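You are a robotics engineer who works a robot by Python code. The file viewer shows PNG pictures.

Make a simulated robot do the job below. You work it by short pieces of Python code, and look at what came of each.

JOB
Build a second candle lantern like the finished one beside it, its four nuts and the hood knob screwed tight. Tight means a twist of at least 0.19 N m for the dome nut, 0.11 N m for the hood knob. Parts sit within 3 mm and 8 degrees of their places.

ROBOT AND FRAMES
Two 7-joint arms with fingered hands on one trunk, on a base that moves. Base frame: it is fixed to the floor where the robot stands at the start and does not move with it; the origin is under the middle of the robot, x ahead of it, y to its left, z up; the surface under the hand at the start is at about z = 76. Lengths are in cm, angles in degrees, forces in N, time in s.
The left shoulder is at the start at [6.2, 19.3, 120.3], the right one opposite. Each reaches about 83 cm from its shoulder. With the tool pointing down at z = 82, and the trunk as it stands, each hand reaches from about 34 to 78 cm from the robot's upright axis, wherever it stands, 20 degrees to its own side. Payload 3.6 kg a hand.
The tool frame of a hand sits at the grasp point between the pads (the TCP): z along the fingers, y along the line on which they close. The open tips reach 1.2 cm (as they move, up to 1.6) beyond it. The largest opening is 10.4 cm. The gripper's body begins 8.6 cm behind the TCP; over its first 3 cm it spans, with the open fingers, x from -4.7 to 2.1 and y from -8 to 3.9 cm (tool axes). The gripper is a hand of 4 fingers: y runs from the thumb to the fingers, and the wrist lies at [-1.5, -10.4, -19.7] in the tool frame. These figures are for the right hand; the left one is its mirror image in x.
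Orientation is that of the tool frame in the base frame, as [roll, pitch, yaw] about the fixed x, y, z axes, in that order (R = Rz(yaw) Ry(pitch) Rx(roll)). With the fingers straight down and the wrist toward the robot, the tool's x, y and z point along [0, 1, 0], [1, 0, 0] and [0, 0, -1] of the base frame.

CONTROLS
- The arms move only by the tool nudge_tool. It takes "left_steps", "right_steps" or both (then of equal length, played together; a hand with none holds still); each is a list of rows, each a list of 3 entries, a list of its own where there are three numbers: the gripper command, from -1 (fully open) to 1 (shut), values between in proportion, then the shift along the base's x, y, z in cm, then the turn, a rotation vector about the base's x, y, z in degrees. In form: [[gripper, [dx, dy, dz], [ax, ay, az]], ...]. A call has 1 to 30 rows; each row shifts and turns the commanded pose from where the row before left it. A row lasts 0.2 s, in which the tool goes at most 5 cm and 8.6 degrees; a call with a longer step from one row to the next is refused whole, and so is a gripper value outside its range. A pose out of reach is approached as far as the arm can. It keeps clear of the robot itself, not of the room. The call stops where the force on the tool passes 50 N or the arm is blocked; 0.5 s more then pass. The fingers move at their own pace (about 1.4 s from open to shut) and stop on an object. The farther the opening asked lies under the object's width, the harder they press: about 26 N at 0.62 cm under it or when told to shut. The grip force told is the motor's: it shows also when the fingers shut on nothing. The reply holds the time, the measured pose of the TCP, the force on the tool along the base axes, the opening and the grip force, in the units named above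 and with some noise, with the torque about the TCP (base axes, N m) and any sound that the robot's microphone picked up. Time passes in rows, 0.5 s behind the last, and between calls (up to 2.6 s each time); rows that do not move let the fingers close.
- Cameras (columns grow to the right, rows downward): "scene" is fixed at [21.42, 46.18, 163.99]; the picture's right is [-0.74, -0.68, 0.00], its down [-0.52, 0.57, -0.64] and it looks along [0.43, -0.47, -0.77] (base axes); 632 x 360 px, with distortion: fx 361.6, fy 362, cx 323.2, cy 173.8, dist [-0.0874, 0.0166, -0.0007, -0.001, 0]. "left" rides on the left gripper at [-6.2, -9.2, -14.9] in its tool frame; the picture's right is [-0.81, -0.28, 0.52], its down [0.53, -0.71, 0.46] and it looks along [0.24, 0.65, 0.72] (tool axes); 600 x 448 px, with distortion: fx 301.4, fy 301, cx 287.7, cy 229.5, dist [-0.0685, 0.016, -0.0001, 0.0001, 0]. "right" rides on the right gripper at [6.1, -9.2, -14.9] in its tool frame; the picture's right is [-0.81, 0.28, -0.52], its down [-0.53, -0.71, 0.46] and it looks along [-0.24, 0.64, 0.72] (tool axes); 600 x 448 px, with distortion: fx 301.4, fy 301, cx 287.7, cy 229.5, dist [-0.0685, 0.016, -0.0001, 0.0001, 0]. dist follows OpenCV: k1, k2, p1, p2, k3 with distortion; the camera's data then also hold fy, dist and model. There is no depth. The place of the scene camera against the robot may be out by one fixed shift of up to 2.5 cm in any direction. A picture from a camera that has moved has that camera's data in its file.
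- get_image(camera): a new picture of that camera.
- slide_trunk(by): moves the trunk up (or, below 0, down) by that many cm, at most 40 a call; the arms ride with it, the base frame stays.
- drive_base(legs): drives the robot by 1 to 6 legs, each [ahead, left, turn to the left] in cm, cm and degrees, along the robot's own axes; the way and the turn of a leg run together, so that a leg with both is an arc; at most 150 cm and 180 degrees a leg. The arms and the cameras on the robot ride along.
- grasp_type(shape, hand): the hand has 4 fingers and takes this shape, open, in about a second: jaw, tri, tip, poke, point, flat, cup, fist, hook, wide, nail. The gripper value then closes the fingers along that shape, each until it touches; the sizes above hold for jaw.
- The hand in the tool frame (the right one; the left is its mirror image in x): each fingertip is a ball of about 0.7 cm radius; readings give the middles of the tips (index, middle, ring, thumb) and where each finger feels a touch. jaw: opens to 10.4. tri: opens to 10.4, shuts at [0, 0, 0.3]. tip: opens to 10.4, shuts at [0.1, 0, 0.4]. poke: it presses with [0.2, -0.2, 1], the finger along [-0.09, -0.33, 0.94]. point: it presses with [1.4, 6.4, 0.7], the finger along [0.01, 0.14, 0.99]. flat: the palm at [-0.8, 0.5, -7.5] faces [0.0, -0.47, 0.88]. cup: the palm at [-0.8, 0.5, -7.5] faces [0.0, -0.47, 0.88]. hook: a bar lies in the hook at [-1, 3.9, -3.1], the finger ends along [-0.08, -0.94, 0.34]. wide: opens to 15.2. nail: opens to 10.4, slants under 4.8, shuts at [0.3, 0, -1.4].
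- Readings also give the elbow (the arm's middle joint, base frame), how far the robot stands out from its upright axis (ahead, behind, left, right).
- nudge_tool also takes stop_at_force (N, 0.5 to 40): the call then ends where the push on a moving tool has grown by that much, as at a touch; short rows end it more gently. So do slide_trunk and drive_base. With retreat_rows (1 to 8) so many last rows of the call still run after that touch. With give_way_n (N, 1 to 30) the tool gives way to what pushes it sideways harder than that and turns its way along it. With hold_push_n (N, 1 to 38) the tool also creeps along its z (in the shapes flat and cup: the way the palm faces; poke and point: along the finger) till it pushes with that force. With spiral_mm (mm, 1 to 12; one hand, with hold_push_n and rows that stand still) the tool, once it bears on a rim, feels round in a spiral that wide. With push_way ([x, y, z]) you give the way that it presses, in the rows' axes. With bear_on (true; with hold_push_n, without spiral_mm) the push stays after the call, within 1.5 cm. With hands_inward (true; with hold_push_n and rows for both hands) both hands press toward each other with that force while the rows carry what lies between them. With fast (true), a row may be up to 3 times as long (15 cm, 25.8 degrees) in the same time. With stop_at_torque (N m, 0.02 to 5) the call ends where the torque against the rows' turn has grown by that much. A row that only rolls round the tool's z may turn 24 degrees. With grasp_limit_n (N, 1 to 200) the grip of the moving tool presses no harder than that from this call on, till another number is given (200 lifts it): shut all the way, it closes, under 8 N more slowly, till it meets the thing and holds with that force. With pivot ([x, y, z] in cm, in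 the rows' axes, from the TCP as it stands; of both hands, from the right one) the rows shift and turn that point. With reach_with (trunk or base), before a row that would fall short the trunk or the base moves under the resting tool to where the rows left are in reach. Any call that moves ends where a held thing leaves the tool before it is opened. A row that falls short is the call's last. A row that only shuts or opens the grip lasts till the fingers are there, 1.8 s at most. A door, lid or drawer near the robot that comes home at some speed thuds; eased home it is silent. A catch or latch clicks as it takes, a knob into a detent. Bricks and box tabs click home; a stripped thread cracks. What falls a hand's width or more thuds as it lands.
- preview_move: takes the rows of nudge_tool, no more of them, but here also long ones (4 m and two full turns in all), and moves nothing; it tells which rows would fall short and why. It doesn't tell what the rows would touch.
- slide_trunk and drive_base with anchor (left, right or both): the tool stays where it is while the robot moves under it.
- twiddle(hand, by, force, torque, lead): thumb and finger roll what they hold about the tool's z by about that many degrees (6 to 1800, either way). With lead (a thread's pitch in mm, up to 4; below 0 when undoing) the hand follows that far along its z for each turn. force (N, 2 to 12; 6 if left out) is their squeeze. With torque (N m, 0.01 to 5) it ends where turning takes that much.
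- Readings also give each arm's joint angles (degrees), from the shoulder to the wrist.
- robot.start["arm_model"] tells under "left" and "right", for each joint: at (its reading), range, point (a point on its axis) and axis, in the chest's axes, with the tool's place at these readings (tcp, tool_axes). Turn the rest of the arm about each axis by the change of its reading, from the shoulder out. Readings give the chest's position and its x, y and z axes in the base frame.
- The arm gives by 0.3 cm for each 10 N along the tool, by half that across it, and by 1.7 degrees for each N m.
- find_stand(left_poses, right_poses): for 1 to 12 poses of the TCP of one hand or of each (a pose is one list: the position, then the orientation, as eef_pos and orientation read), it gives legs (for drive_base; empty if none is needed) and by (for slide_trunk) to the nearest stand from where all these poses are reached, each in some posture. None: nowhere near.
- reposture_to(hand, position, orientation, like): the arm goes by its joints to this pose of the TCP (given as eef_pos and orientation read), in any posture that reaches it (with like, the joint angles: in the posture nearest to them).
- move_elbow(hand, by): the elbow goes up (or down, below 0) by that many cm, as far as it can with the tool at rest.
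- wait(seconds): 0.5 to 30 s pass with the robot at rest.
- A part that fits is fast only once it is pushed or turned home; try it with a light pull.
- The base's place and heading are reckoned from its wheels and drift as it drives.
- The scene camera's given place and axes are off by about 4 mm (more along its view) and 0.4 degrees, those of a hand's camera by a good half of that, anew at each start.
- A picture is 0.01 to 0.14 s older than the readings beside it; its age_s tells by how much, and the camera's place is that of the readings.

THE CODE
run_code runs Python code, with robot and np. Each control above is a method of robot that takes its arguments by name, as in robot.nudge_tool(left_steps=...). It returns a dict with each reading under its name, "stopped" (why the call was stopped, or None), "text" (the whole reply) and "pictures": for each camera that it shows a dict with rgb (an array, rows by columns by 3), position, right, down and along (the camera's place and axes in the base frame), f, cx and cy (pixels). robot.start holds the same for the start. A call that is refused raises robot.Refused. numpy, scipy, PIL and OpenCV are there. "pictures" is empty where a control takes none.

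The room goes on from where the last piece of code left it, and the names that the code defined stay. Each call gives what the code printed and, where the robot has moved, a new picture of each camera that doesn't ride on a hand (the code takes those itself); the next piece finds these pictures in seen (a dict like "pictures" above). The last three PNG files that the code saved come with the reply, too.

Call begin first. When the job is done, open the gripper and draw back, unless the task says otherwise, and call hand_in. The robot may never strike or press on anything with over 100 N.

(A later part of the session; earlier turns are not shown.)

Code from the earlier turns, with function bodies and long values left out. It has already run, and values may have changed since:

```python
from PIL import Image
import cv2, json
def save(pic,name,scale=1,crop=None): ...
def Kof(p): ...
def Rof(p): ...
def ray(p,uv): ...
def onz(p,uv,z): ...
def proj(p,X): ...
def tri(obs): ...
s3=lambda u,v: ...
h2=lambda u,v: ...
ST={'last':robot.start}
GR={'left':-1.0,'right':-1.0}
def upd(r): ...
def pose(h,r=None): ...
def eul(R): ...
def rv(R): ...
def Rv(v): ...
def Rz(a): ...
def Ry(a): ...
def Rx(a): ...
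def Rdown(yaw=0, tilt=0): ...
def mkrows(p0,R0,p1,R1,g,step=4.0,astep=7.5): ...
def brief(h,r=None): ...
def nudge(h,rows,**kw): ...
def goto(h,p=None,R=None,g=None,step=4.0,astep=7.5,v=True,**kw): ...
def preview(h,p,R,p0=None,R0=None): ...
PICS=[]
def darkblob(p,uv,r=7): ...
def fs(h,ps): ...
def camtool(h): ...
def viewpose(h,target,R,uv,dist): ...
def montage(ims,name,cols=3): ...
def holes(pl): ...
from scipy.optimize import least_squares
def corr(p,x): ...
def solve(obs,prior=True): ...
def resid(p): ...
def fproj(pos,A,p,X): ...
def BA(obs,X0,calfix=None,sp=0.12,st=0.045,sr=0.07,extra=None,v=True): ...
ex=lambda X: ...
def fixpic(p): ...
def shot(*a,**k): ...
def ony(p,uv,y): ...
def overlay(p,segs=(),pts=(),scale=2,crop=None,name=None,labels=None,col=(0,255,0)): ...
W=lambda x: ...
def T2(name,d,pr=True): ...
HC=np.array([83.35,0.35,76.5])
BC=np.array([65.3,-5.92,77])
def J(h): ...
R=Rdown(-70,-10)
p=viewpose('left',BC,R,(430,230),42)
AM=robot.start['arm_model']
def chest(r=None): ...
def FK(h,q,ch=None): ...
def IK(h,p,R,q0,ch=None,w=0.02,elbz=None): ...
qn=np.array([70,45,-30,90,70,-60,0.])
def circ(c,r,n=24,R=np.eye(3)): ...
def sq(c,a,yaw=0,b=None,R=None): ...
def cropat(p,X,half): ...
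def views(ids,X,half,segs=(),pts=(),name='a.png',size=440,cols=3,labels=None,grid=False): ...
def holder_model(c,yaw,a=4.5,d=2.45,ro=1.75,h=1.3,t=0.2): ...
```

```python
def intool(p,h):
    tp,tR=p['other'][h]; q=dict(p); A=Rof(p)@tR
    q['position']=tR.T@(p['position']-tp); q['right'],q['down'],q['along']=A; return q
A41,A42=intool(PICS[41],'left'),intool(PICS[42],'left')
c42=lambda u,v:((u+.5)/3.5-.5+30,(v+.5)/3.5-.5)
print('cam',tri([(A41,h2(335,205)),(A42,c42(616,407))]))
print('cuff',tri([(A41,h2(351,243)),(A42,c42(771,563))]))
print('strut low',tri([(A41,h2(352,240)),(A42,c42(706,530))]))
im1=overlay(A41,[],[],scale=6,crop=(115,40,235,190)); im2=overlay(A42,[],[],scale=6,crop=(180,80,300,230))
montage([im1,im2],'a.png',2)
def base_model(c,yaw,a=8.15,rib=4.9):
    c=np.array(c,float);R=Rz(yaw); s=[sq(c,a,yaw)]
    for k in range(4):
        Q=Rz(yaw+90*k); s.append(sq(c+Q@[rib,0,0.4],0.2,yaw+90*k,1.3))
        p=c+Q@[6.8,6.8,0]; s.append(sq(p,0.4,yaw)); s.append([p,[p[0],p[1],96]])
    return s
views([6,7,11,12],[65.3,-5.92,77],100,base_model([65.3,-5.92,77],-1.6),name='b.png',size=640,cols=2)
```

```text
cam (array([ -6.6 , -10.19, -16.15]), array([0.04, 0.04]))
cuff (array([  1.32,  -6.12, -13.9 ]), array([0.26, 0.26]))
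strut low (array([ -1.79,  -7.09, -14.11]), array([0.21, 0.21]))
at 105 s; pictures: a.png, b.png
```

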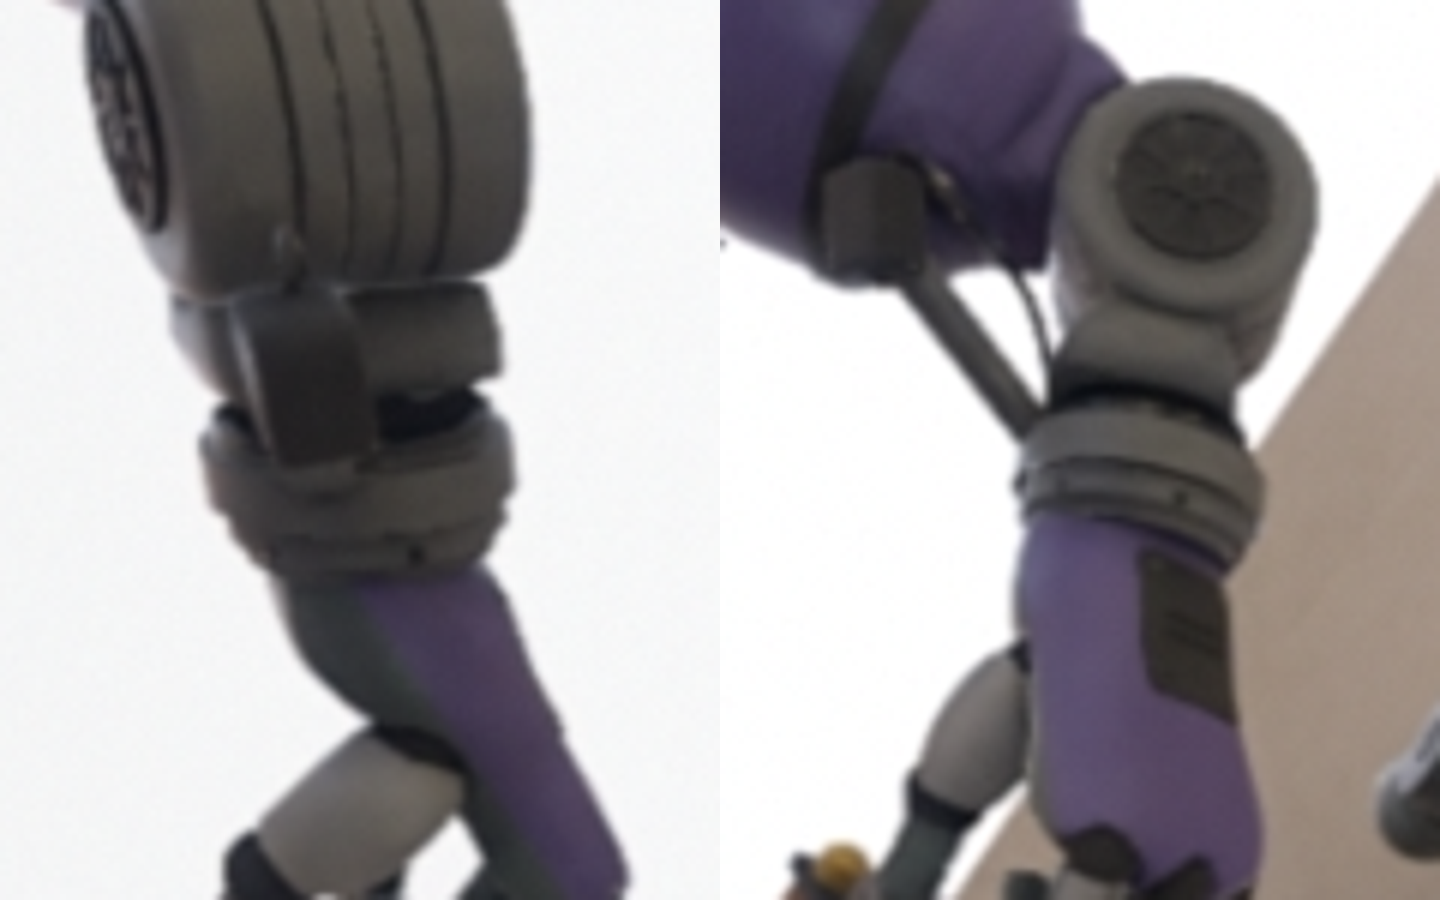

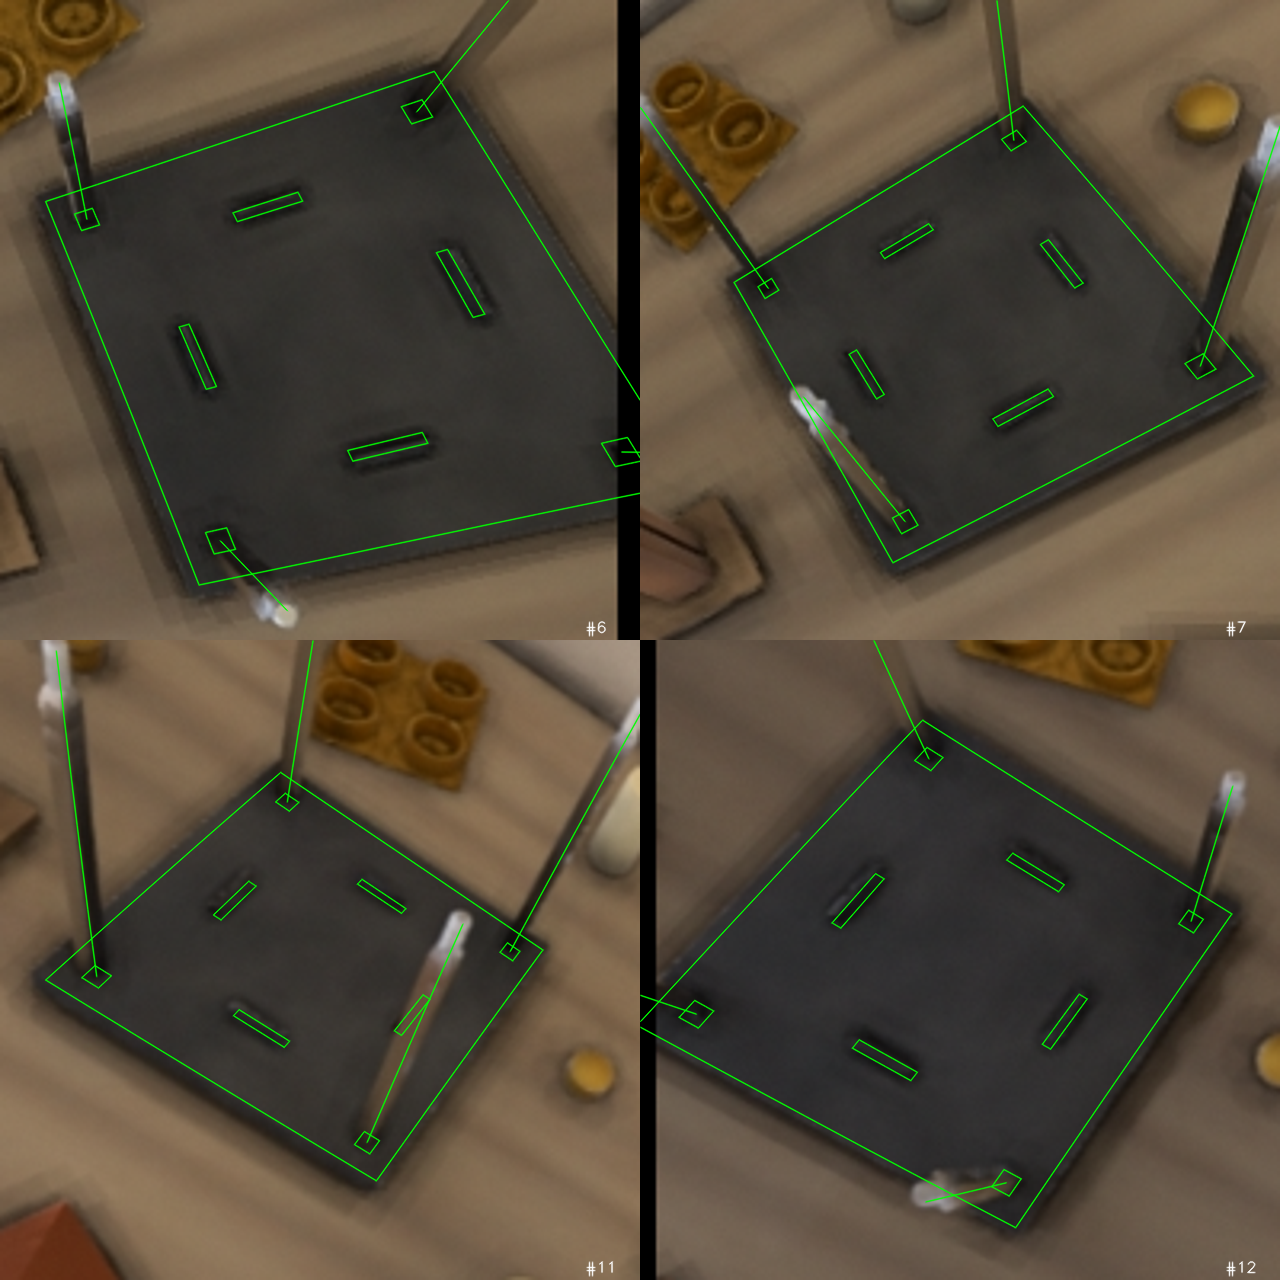

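```python
def hand_spheres(h,p,R,elbow=None,w=4.0):
    m=1 if h=='left' else -1; S=[]
    def cap(n,a,b,r,k=5):
        for t in np.linspace(0,1,k):
            x=np.array(a)*(1-t)+np.array(b)*t; S.append((n,p+R@(x*[m,1,1]),r))
    cap('cam',[-7.9,-10.65,-15.3],[-5.3,-9.75,-17.0],1.4); cap('strut',[-1.8,-7.1,-14.1],[-6,-9.8,-16],0.5,8)
    cap('cuff',[1.4,-6.1,-13.9],[1.5,-8.2,-16.7],3.25,3); cap('drum',[1.5,-10.4,-19.7],[1.5,-10.4,-19.7],4.7,1)
    cap('palm',[1.3,-4.0,-11],[1.2,1.5,-7.2],3.0); cap('knuck',[-0.7,3.2,-5.5],[3.2,3.2,-5.5],1.5)
    cap('thumb',[0,-3,-7],[0,-w/2-1.2,-2],1.3); cap('index',[0,3.5,-5],[0,w/2+1.2,-1.8],1.0)
    if elbow is not None:
        W_=p+R@np.array([1.5*m,-10.4,-19.7]); d=elbow-W_; L=np.linalg.norm(d); d/=L
        for s_,r in ((6,4.6),(10,6),(14,6),(19,4.5),(24,4.5),(L,6.5)): S.append(('fore',W_+d*s_,r))
    return S
OBS={}
def set_base(c,yaw):
    global BC,BYAW,ROD
    BC=np.array([c[0],c[1],77.0]);BYAW=yaw
    ROD={n:BC+Rz(yaw)@[6.8*i,6.8*j,19] for n,(i,j) in dict(NL=(-1,1),FL=(1,1),FR=(1,-1),NR=(-1,-1)).items()}
    for n,p in ROD.items(): OBS['rod'+n]=(np.array([p[0]-.4,p[1]-.4,76]),np.array([p[0]+.4,p[1]+.4,96.1]))
set_base([65.2,-5.85],-1.6)
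OBS['model']=(np.array([72,27,76]),np.array([90,45,97.5])); OBS['modelknob']=(np.array([78,33,76]),np.array([84,39,105.5]))
OBS['wall']=(np.array([92.5,-200,0]),np.array([120,200,300]))
OBS['posts']=(np.array([60,10,76]),np.array([63.5,32.5,94.5])); OBS['panes']=(np.array([69,-47.5,76]),np.array([82,-30.8,93.8]))
OBS['table']=(np.array([33,-62,70]),np.array([93,52,76]))
def clear(h,p,R,elbow=None,w=4.0,n=3,skip=('table',)):
    out={}
    for nm,c,r in hand_spheres(h,np.array(p,float),R,elbow,w):
        for on,(lo,hi) in OBS.items():
            if on in skip and nm in('thumb','index'): continue
            d=np.linalg.norm(c-np.clip(c,lo,hi))-r
            out[(nm,on)]=min(out.get((nm,on),99),d)
    return [(k[0]+'-'+k[1],round(float(v),1)) for k,v in sorted(out.items(),key=lambda kv:kv[1])[:n]]
def Rl(yaw,tilt=0,lean=0): return Rz(yaw)@Rx(lean)@Rdown(0,tilt)
for yaw in (-91.6,-1.6):
  for x0 in (-2.45,2.45):
    for tilt in (0,3):
      for lean in (0,-4,4,8,12):
        R=Rl(yaw,tilt,lean); p=BC+Rz(yaw)@[0,x0,1.4]
        print(yaw,x0,tilt,lean,clear('left',p,R,w=9.5))
  break
```

```text
-91.6 -2.45 0 0 [('strut-rodNL', 0.6), ('cam-rodNL', 1.2), ('drum-posts', 1.9)]
-91.6 -2.45 0 -4 [('cam-rodNL', 1.1), ('strut-rodNL', 1.2), ('drum-posts', 2.2)]
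-91.6 -2.45 0 4 [('strut-rodNL', 0.1), ('drum-rodNL', 0.9), ('cuff-rodNL', 1.1)]
-91.6 -2.45 0 8 [('strut-rodNL', -0.3), ('drum-rodNL', -0.1), ('cuff-rodNL', 0.0)]
-91.6 -2.45 0 12 [('cuff-rodNL', -1.1), ('drum-rodNL', -0.8), ('strut-rodNL', -0.5)]
-91.6 -2.45 3 0 [('drum-posts', 0.8), ('strut-rodNL', 1.2), ('cam-rodNL', 2.1)]
-91.6 -2.45 3 -4 [('drum-posts', 1.1), ('strut-rodNL', 1.8), ('cam-rodNL', 2.0)]
-91.6 -2.45 3 4 [('drum-posts', 0.7), ('strut-rodNL', 0.7), ('cuff-rodNL', 1.1)]
-91.6 -2.45 3 8 [('cuff-rodNL', 0.2), ('strut-rodNL', 0.2), ('drum-rodNL', 0.5)]
-91.6 -2.45 3 12 [('cuff-rodNL', -0.9), ('drum-rodNL', -0.1), ('strut-rodNL', 0.1)]
-91.6 2.45 0 0 [('cuff-rodFL', -0.8), ('drum-rodFL', -0.2), ('palm-rodFL', 0.6)]
-91.6 2.45 0 -4 [('cuff-rodFL', -1.8), ('drum-rodFL', -0.8), ('palm-rodFL', 0.1)]
-91.6 2.45 0 4 [('cuff-rodFL', 0.3), ('drum-rodFL', 0.7), ('palm-rodFL', 1.2)]
-91.6 2.45 0 8 [('cuff-rodFL', 1.3), ('cam-rodNL', 1.4), ('drum-rodFL', 1.7)]
-91.6 2.45 0 12 [('cam-rodNL', 1.1), ('strut-rodNL', 1.6), ('drum-posts', 2.0)]
-91.6 2.45 3 0 [('cuff-rodFL', -0.7), ('palm-rodFL', 0.2), ('drum-rodFL', 0.4)]
-91.6 2.45 3 -4 [('cuff-rodFL', -1.6), ('palm-rodFL', -0.4), ('drum-rodFL', -0.1)]
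-91.6 2.45 3 4 [('cuff-rodFL', 0.2), ('palm-rodFL', 0.9), ('drum-rodFL', 1.2)]
-91.6 2.45 3 8 [('cuff-rodFL', 1.2), ('palm-rodFL', 1.6), ('drum-posts', 1.6)]
-91.6 2.45 3 12 [('drum-posts', 1.0), ('cam-rodNL', 2.0), ('cuff-rodFL', 2.1)]
at 105 s; pictures: none, as the robot has not moved
```

```python
goto('left',[68,16,112],Rdown(-30,0),v=False)
goto('left',[56,34,115],Rdown(-30,0)); J('left')
def Q(h): return np.array(ST['last'][h+'_joint angles'],float)
def simjoint(h,q0,q1):
    for t in np.linspace(0,1,7):
        a,B,pts,_=FK(h,q0*(1-t)+q1*t); print(' ',a,pts[3],clear(h,a,B,pts[3],n=1))
pt=np.array([62,30,115.]);Rt=Rdown(-40,5)
q1,e1,e2,el=IK('left',pt,Rt,np.array([75,50,-30,100,70,-70,0.]),w=0.01); print(q1,e1,e2,el)
simjoint('left',Q('left'),q1)
```

```text
left t 107.5 pos [56.15, 34.0, 115.45] ori [179.9, 0.0, 59.8] F [-1.1, 0.9, -0.7] M [0.01, 0.02, 0.02] w 3.57 gf 0.0 stop None
  J [-23.8, 82.7, 83.4, 123.4, 105.8, -84.1, 0.8] elbow [25.77, 50.7, 119.48]
[ 62.39  73.26  -0.37 117.37  98.74 -88.02  -3.6 ] 0.003548694450477673 0.010120050816804994 [ 34.12  49.23 115.05]
  [ 56.2   34.   115.33] [ 25.73  50.69 119.44] [('index-modelknob', 21.3)]
  [ 56.66  34.49 114.95] [ 25.98  50.62 118.09] [('index-modelknob', 20.8)]
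  [ 57.36  34.46 114.57] [ 26.76  50.49 116.75] [('index-modelknob', 20.0)]
  [ 58.31  33.92 114.29] [ 28.05  50.29 115.62] [('index-modelknob', 19.2)]
  [ 59.46  32.91 114.22] [ 29.8   50.01 114.86] [('index-modelknob', 18.3)]
  [ 60.73  31.55 114.45] [ 31.88  49.66 114.63] [('index-modelknob', 17.8)]
  [ 62.  30. 115.] [ 34.12  49.23 115.05] [('index-modelknob', 17.6)]
at 107 s; pictures: scene
```

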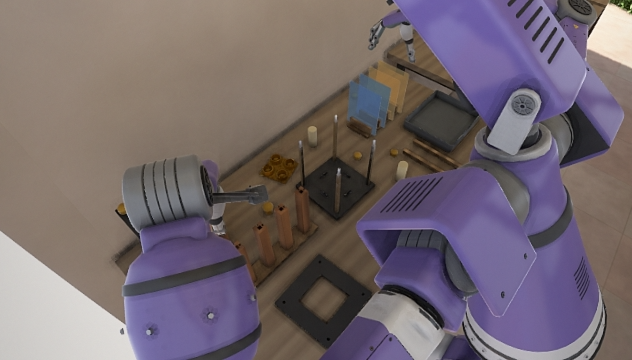

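```python
def repost(h,p,R,like):
    r=upd(robot.reposture_to(hand=h,position=list(map(float,p)),orientation=list(map(float,eul(R))),like=list(map(float,like)))); brief(h); J(h); return r
q1=IK('left',pt,Rt,np.array([100,65,-45,115,90,-80,0.]),w=0.02)[0]; print(q1)
repost('left',pt,Rt,q1)
r=upd(robot.grasp_type(shape='tri',hand='left')); GR['left']=-1; print(r['left_fingertips'],r['left_gripper_width'])
def plan(h,wps,show=True):
    p0,R0=pose(h);rows=[]
    for p,R in wps:
        rows.append([GR[h],(np.array(p,float)-p0).tolist(),rv(R@R0.T).tolist()]);p0,R0=np.array(p,float),R
    r=robot.preview_move(**{h+'_steps':rows})
    if show: print(r['text'].split('\n')[0][:400])
    return r
Rp=Rl(-72,3,-4);Rq=Rl(-1.6,3,-4)
r=plan('left',[([76,14,108],Rp),([81,-0.4,103],Rp),([81,-0.4,77.2],Rp),([81,-0.4,103],Rp),([66,-8,103],Rl(-40,3,-4)),([65.2,-8.3,100],Rq),([65.2,-8.3,78.3],Rq)])
print(r.keys())
```

```text
[ 97.33  87.53 -45.36 117.37 107.87 -72.61  -7.28]
left t 112.0 pos [62.09, 30.07, 115.26] ori [174.8, -0.2, 49.9] F [-0.5, -0.1, 1.3] M [0.02, 0.05, 0.01] w 3.57 gf 0.1 stop None
  J [74.5, 86.3, -23.1, 117.6, 106.3, -73.2, -7.2] elbow [30.33, 50.57, 121.37]
[[-0.84, 5.79, 0.33], [0.88, 5.37, 0.46], [2.49, -0.66, -5.53], [0.03, -5.93, 0.09]] 9.34
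every row is in reach
dict_keys(['stopped', 'text', 'every row is in reach', 'left fingertips at the last pose, as now bent (base frame)', 'pictures'])
at 113 s; pictures: scene
```

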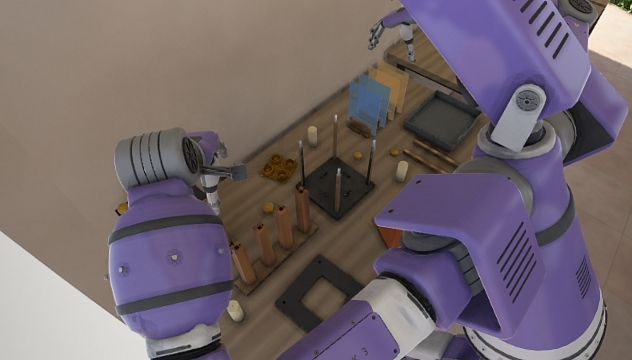

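```python
def cl(h,n=3,w=None):
    p,R=pose(h); print('  clear',clear(h,p,R,np.array(ST['last'][h+'_elbow']),w=w or ST['last'][h+'_gripper_width'],n=n)); J(h)
goto('left',[76,14,108],Rp,v=False); cl('left')
goto('left',[81,1,103],Rp,v=False); cl('left')
pa=shot('left')
goto('left',[81,0,92],Rp); cl('left')
pb=shot('left')
print(ST['last']['left_fingertips'],ST['last']['left_gripper_width'])
overlay(pb,holder_model([83.15,0.65,75.9],18,4.55,2.45,1.7,1.35),name='a.png')
views([43,44,pa,pb],[83.15,0.65,76.3],60,holder_model([83.15,0.65,75.9],18,4.55,2.45,1.7,1.35),name='b.png',size=500,cols=2)
```

```text
clear [('knuck-wall', 10.6), ('palm-wall', 11.4), ('drum-wall', 12.5)]
  J [94.4, 35.4, -40.3, 79.5, 91.5, -91.6, -33.0] elbow [51.93, 35.96, 113.13]
  clear [('knuck-wall', 5.8), ('palm-wall', 6.6), ('drum-wall', 7.7)]
  J [97.3, 16.0, -48.8, 62.9, 82.5, -81.0, -33.5] elbow [56.07, 25.65, 112.79]
pic 45 left
left t 117.9 pos [81.13, 0.08, 91.96] ori [176.9, 4.0, 18.0] F [0.2, -0.9, 0.0] M [-0.03, 0.03, 0.01] w 10.22 gf 0.1 stop None
  clear [('knuck-wall', 5.6), ('palm-wall', 6.4), ('thumb-rodFL', 6.9)]
  J [87.7, 13.8, -49.9, 57.7, 78.9, -72.0, -42.0] elbow [54.74, 24.78, 107.63]
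pic 46 left
[[-0.84, 5.79, 0.33], [0.87, 5.87, 0.45], [2.49, -0.66, -5.53], [0.0, -6.0, 0.2]] 10.22
at 118 s; pictures: scene, a.png, b.png
```

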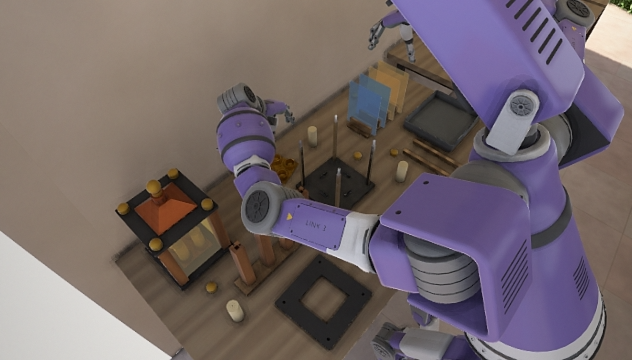

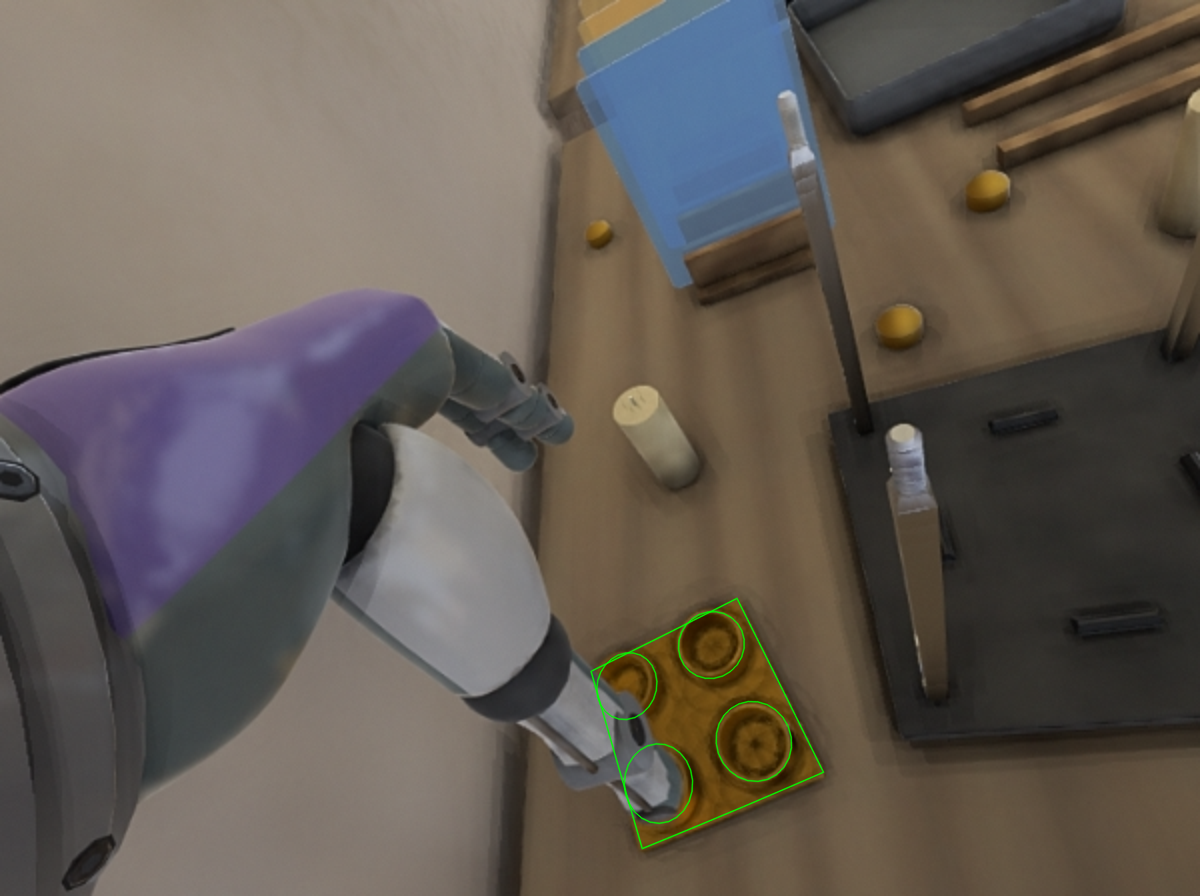

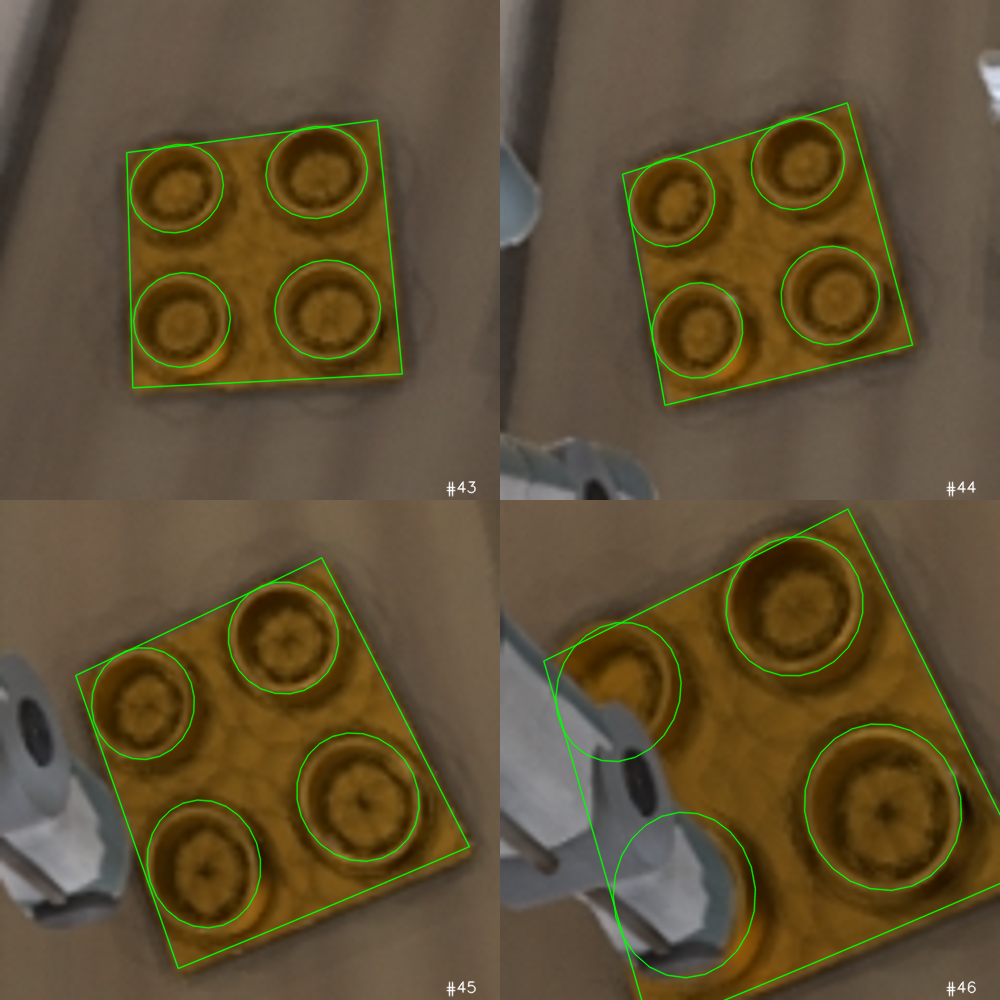

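```python
HC=np.array([83.15,0.68,75.9]); gp=HC+Rz(18)@[-2.45,0,0]
goto('left',[gp[0],gp[1],85],Rp,v=False); cl('left')
goto('left',[gp[0],gp[1],79.5],Rp,step=2,stop_at_force=6); cl('left')
pa=shot('left','a.png')
r=goto('left',[gp[0],gp[1],76.6],Rp,step=0.3,stop_at_force=3); cl('left')
print(r['text'][:900])
pb=shot('left','b.png')
```

```text
clear [('fore-posts', 4.9), ('knuck-wall', 5.8), ('palm-rodFL', 6.5)]
  J [83.4, 11.4, -51.9, 50.4, 79.5, -65.5, -49.4] elbow [53.59, 23.42, 105.48]
left t 122.0 pos [80.76, -0.08, 79.27] ori [176.9, 4.1, 18.1] F [0.4, 0.0, 0.3] M [0.04, -0.03, -0.04] w 10.22 gf 0.0 stop None
  clear [('fore-posts', 1.6), ('knuck-wall', 5.9), ('cam-posts', 5.9)]
  J [80.8, 7.1, -50.6, 38.9, 80.1, -61.1, -59.5] elbow [53.2, 21.03, 104.39]
pic 47 left
left t 125.1 pos [80.88, -0.0, 77.15] ori [177.2, 4.1, 18.0] F [0.1, 0.9, 0.6] M [0.1, 0.04, 0.01] w 9.68 gf 0.1 stop stopped in row 9 (left hand): the force on the tool changed by as much as was asked; the commanded pose now lies on the row's line, as far along as the tool got
  clear [('fore-posts', 0.7), ('knuck-table', 5.1), ('palm-table', 5.3)]
  J [81.1, 4.0, -49.5, 30.8, 80.9, -59.5, -65.5] elbow [53.42, 19.77, 104.36]
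time_s: 125.1
left_eef_pos: [80.88, -0.0, 77.15]
left_orientation: [177.2, 4.1, 18.0]
left_contact_force: [0.1, 0.9, 0.6]
left_moment: [0.1, 0.04, 0.01]
left_gripper_width: 9.68
left_finger_force: 0.1
left_shape: tri
left_fingertips: [[-0.84, 5.79, 0.33], [0.87, 5.87, 0.45], [2.49, -0.66, -5.53], [0.02, -6.01, 0.13]]
left_touch: [-, -, -, [-0.02, -5.95, 0.78]]
left_joint angles: [81.1, 4.0, -49.5, 30.8, 80.9, -59.5, -65.5]
left_elbow: [53.42, 19.77, 104.36]
right_eef_pos: [67.78, -29.82, 109.84]
right_orientation: [179.9, -0.2, 100.1]
right_contact_force: [0.3, -0.4, -0.2]
right_moment: [0.01, 0.0, -0.03]
right_gripper_width: 10.38
right_finger_force: 0.1
right_shape: jaw
right_fingertips: [[0.66, 5.79, 0.25], [-1.06, 5.94, 0.41], [-2.69, 6.0, 0.07], [-0.05, -5.92, 0.13]]
right_joint angles: [139.9, 79.1, -99.7, 118.7, 82.5, -68.5, 32.0]
right_elbow: [34.27, -49.31, 123.52]
left joints a
pic 48 left
at 126 s; pictures: scene, a.png, b.png
```

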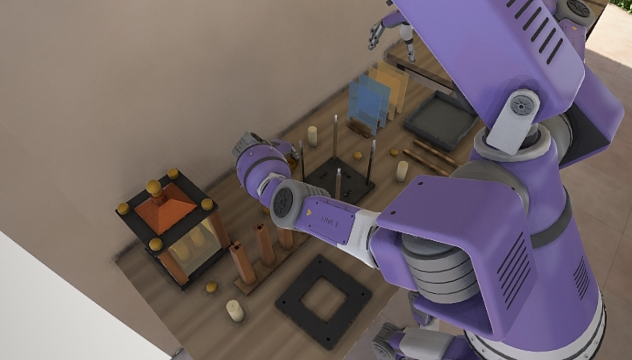

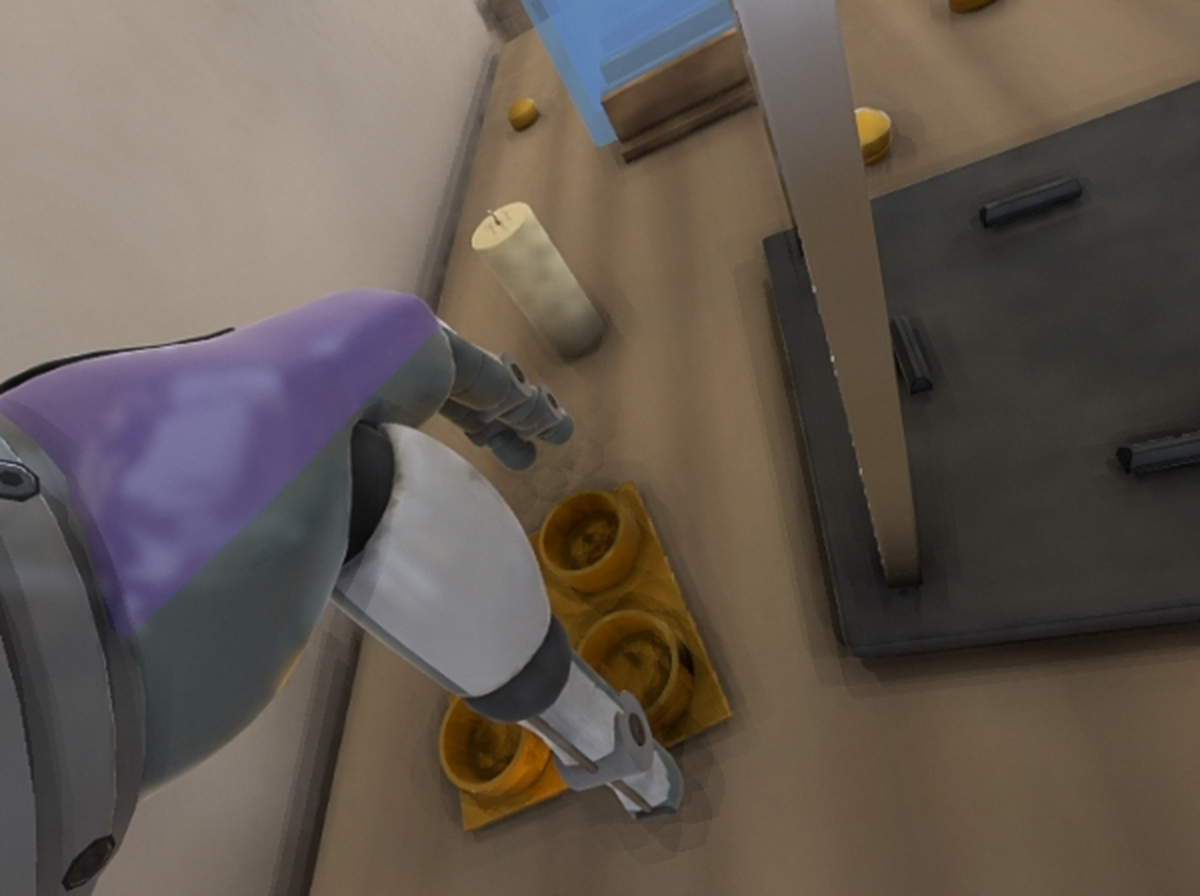

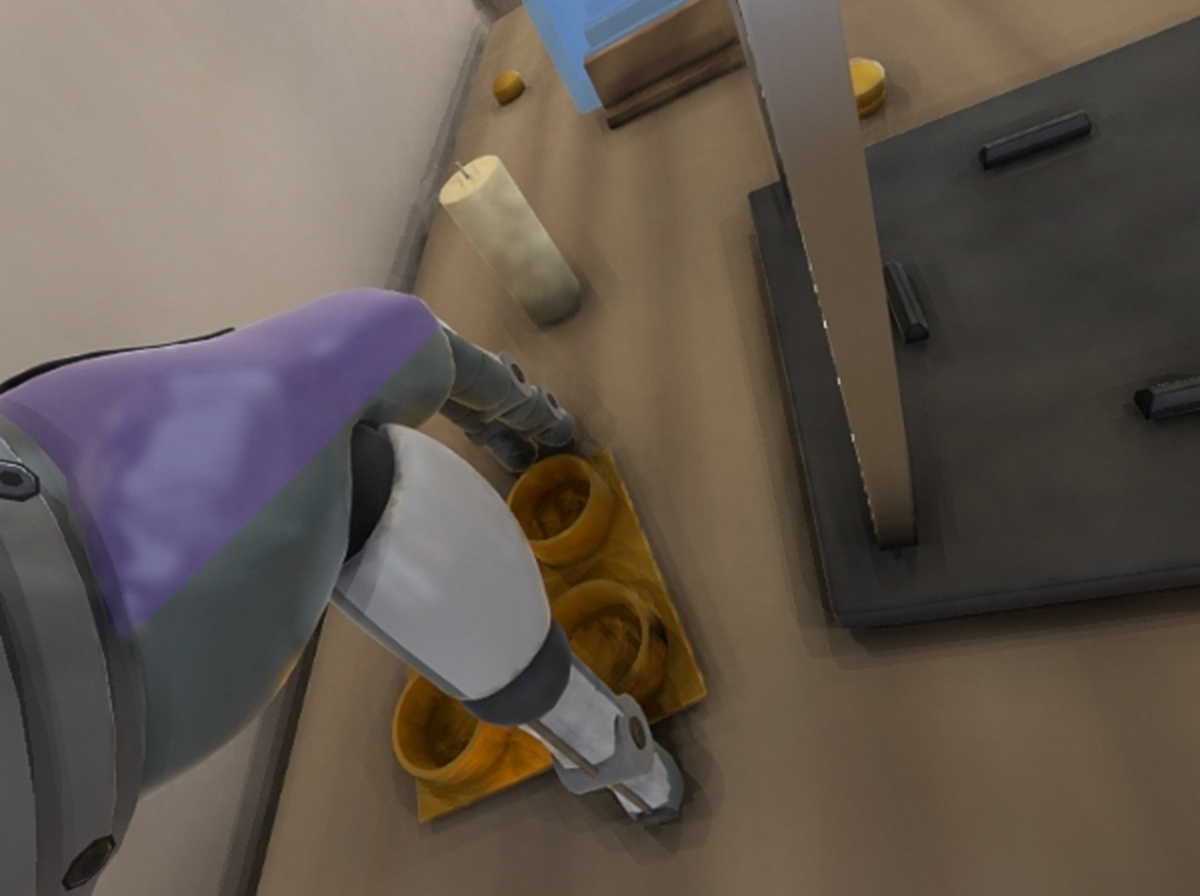

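```python
def rel(h,d=(0,0,0),w=(0,0,0),g=None,n=1,v=True,**kw):
    g=GR[h] if g is None else g
    r=nudge(h,[[float(g),(np.array(d,float)/n).tolist(),(np.array(w,float)/n).tolist()]]*n,**kw)
    if v or r['stopped']: brief(h)
    return r
def tips(h):
    r=ST['last']; print('  tips',r[h+'_fingertips'],'touch',r.get(h+'_touch'), 'sound', [l for l in r['text'].split('\n') if 'sound' in l or 'heard' in l])
rel('left',[0,0,0.12])
rel('left',g=1,grasp_limit_n=7); tips('left')
rel('left',g=1,n=2,grasp_limit_n=14); tips('left')
pa=shot('left')
rel('left',[0,0,3],n=5); tips('left')
pb=shot('left')
montage([pa['rgb'][150:448,150:450],pb['rgb'][150:448,150:450]],'a.png',2); Image.open('a.png').resize((1500,745),Image.BICUBIC).save('a.png')
```

```text
left t 126.2 pos [80.78, 0.03, 77.11] ori [177.2, 4.1, 18.0] F [-0.6, 0.1, 0.6] M [0.06, 0.04, -0.01] w 10.12 gf 0.1 stop None
left t 127.5 pos [80.88, -0.11, 77.13] ori [177.2, 4.0, 18.0] F [0.8, -0.4, 1.7] M [0.07, 0.04, 0.02] w 7.8 gf 6.0 stop None
  tips [[-0.99, 4.54, 0.38], [0.91, 4.54, 0.37], [2.49, -0.66, -5.53], [0.02, -5.1, 0.23]] touch [None, [0.6, 4.48, 1.18], None, [0.3, -5.17, 0.91]] sound []
left t 128.1 pos [80.86, -0.07, 77.18] ori [177.4, 4.0, 18.0] F [-0.9, 0.0, 4.4] M [0.21, 0.03, -0.04] w 7.95 gf 5.0 stop None
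  tips [[-0.9, 4.32, 0.43], [0.91, 4.54, 0.37], [2.46, -0.76, -5.96], [-0.01, -4.93, 0.29]] touch [[-0.77, 3.87, 0.41], [0.58, 4.44, 1.24], None, [0.1, -4.68, 0.87]] sound []
pic 49 left
left t 130.1 pos [80.88, 0.14, 80.22] ori [177.1, 4.1, 18.1] F [0.2, 0.2, -2.3] M [0.0, 0.04, 0.0] w 7.27 gf 13.9 stop None
  tips [[-0.91, 4.08, 0.42], [0.87, 4.28, 0.43], [2.54, -0.49, -6.42], [-0.05, -4.51, 0.28]] touch [[-0.7, 3.72, 0.37], [0.75, 3.81, 0.35], None, [0.16, -4.02, 0.37]] sound []
pic 50 left
at 131 s; pictures: scene, a.png
```

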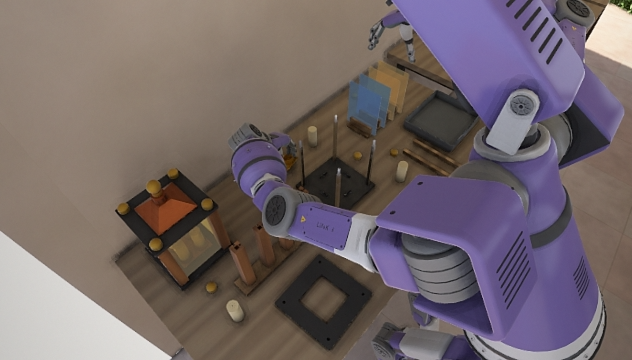

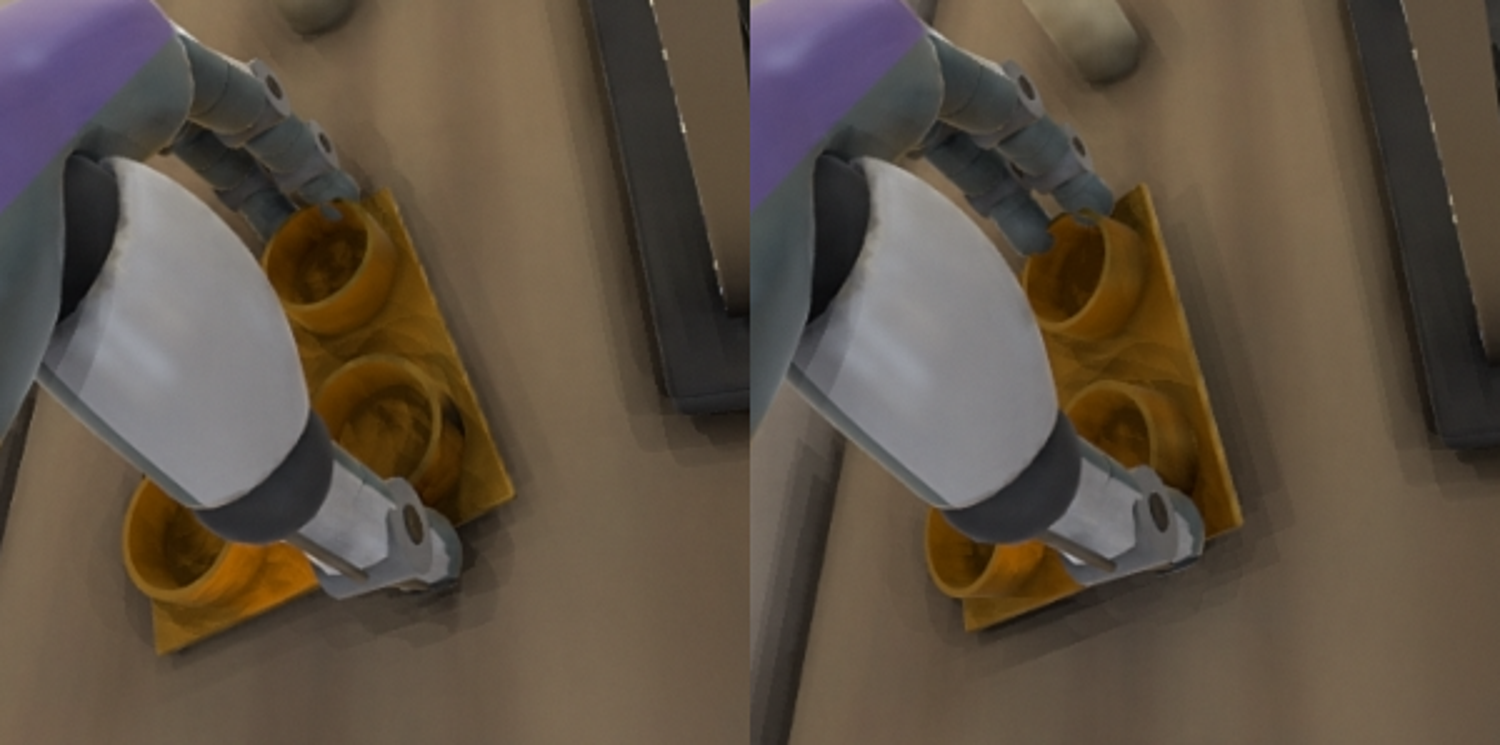

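```python
r=upd(robot.wait(seconds=1)); brief('left')
r=goto('left',[gp[0],gp[1],77.3],Rp,step=0.3,stop_at_force=6); tips('left')
pa=shot('left')
rel('left',g=1,n=3,grasp_limit_n=30); tips('left')
pb=shot('left')
def pair(ps,crop=(150,150,450,448),name='a.png',scale=2.2,segs=(),pts=(),cols=None):
    montage([overlay(p,segs,pts,scale=scale,crop=crop) for p in ps],name,cols or len(ps))
pair([pa,pb],segs=holder_model([83.15,0.65,75.95],18,4.55,2.45,1.7,1.35))
```

```text
left t 131.6 pos [80.88, 0.14, 80.22] ori [177.1, 4.1, 18.1] F [0.4, 1.2, -1.2] M [0.06, 0.01, 0.0] w 7.34 gf 14.1 stop None
left t 134.3 pos [80.61, -0.2, 77.59] ori [176.9, 3.8, 18.2] F [-1.1, -1.1, 0.4] M [0.09, 0.04, 0.07] w 7.18 gf 13.9 stop stopped in row 10 (left hand): the force on the tool changed by as much as was asked; the commanded pose now lies on the row's line, as far along as the tool got
  tips [[-0.87, 4.09, 0.46], [0.87, 4.28, 0.43], [2.45, -0.47, -6.49], [-0.05, -4.5, 0.33]] touch [[-0.57, 3.7, 0.38], [0.64, 3.88, 0.47], None, [0.07, -4.06, 0.26]] sound []
pic 51 left
left t 135.7 pos [80.74, -0.16, 77.77] ori [177.0, 3.8, 18.2] F [-2.3, -1.0, 0.5] M [0.18, 0.0, 0.07] w 6.93 gf 26.2 stop None
  tips [[-0.88, 4.0, 0.46], [0.87, 4.28, 0.43], [2.45, -0.47, -6.49], [0.1, -4.37, 0.32]] touch [[-0.72, 3.6, 0.36], [0.77, 3.94, 0.35], None, [0.2, -4.01, 0.23]] sound []
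pic 52 left
at 136 s; pictures: scene, a.png
```

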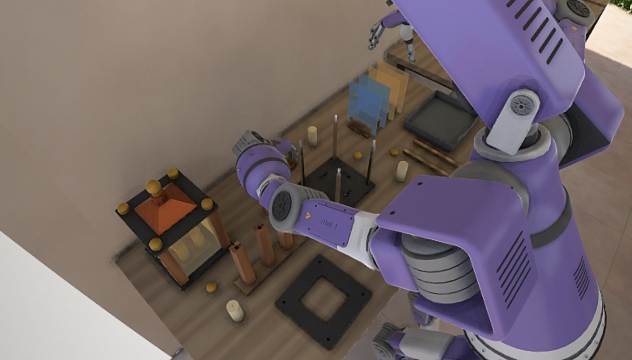

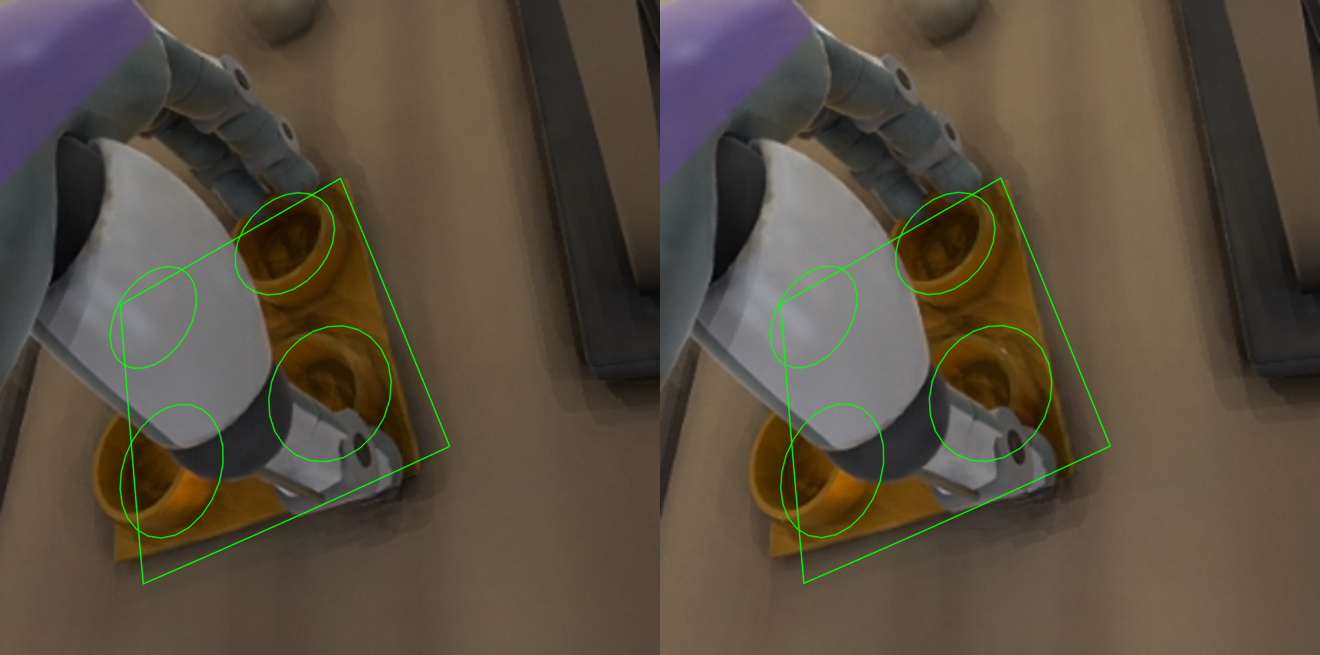

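```python
rel('left',g=-1); tips('left')
rel('left',[0,0,3],n=2,v=False)
goto('left',[82,1.5,90],Rp,v=False)
pa=shot('left')
def edgefit(pics,model,x0,rng=3.0,iters=4,prior=None,v=True,mask=None,chan=None,minresp=3):
    """model(x)->list of (polyline, sign) ; sign +1: brighter on the left of the way (image), 0: any"""
    x=np.array(x0,float)
    def samples(x):
        out=[];tg=[];sg=[]
        for k,m in enumerate(model(x)):
            s_,sign=m if isinstance(m,tuple) else (m,0)
            s_=np.array(s_,float)
            for i in range(len(s_)-1):
                n=NS[(k,i)] if (k,i) in NS else NS.setdefault((k,i),max(1,int(np.linalg.norm(s_[i+1]-s_[i])/0.3)))
                for t in (np.arange(n)+.5)/n:
                    out.append(s_[i]*(1-t)+s_[i+1]*t);tg.append((s_[i+1]-s_[i])/np.linalg.norm(s_[i+1]-s_[i]));sg.append(sign)
        return np.array(out),np.array(tg),np.array(sg)
    NS={}
    from scipy.ndimage import map_coordinates,gaussian_filter
    G=[gaussian_filter((chan(p['rgb'].astype(float)) if chan else p['rgb'].astype(float)).reshape(p['rgb'].shape[0],p['rgb'].shape[1],-1),(0.6,0.6,0)) for p in pics]
    As=[Rof(p) for p in pics]
    for it in range(iters):
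        X,Tg,sg=samples(x); tar=[]
        rg=rng if it<iters-2 else min(rng,1.75)
        for p,g,A in zip(pics,G,As):
            uv=fproj(p['position'],A,p,X); t=fproj(p['position'],A,p,X+0.01*Tg)-uv; t/=np.linalg.norm(t,axis=1)[:,None]+1e-12
            nrm=np.c_[t[:,1],-t[:,0]]
            s_=np.arange(-rg-.5,rg+.51,0.25)
            pp=uv[:,None,:]+s_[None,:,None]*nrm[:,None,:]
            prof=np.stack([map_coordinates(g[...,c],[pp[...,1],pp[...,0]],order=3,mode='nearest',prefilter=False) for c in range(g.shape[2])],-1)
            d=(prof[:,4:]-prof[:,:-4]); ss=s_[2:-2]
            mag=np.where(sg[:,None]==0,np.linalg.norm(d,axis=2)/np.sqrt(g.shape[2]),sg[:,None]*d.mean(2))
            j=mag.argmax(1); ok=(j>0)&(j<len(ss)-1)&(mag.max(1)>minresp)&(uv[:,0]>4)&(uv[:,0]<p['rgb'].shape[1]-4)&(uv[:,1]>4)&(uv[:,1]<p['rgb'].shape[0]-4)
            if mask: ok&=mask(p,X,uv)
            jj=np.clip(j,1,len(ss)-2);ii=np.arange(len(j));a,b,c=mag[ii,jj-1],mag[ii,jj],mag[ii,jj+1]
            off=ss[jj]+0.25*np.clip(0.5*(a-c)/(a-2*b+c-1e-9),-1,1)
            tar.append((ok,uv+off[:,None]*nrm,nrm))
        def f(y):
            X=samples(y)[0]
            r=[((fproj(p['position'],A,p,X[ok])-q[ok])*n[ok]).sum(1) for p,A,(ok,q,n) in zip(pics,As,tar)]
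            if prior is not None: r.append((y-np.array(x0))/np.array(prior)*0.4)
            return np.concatenate(r)
        s=least_squares(f,x,loss='cauchy',f_scale=0.5,diff_step=None,x_scale=1.0); x=s.x
    if v:
        with np.printoptions(precision=3): print('fit',x,'n',[int(t[0].sum()) for t in tar],'med res',np.round(np.median(np.abs(s.fun)),2))
    return x
overlay(pa,holder_model([83.15,0.65,75.95],18,4.55,2.45,1.7,1.35),name='a.png')
```

```text
left t 137.6 pos [80.75, -0.16, 77.77] ori [176.8, 3.9, 18.1] F [-0.3, 0.4, -0.3] M [0.01, -0.01, 0.0] w 10.37 gf 0.1 stop None
  tips [[-0.89, 5.78, 0.28], [0.9, 5.89, 0.4], [2.48, -0.71, -5.67], [0.01, -5.94, 0.22]] touch None sound []
pic 53 left
at 140 s; pictures: scene, a.png
```

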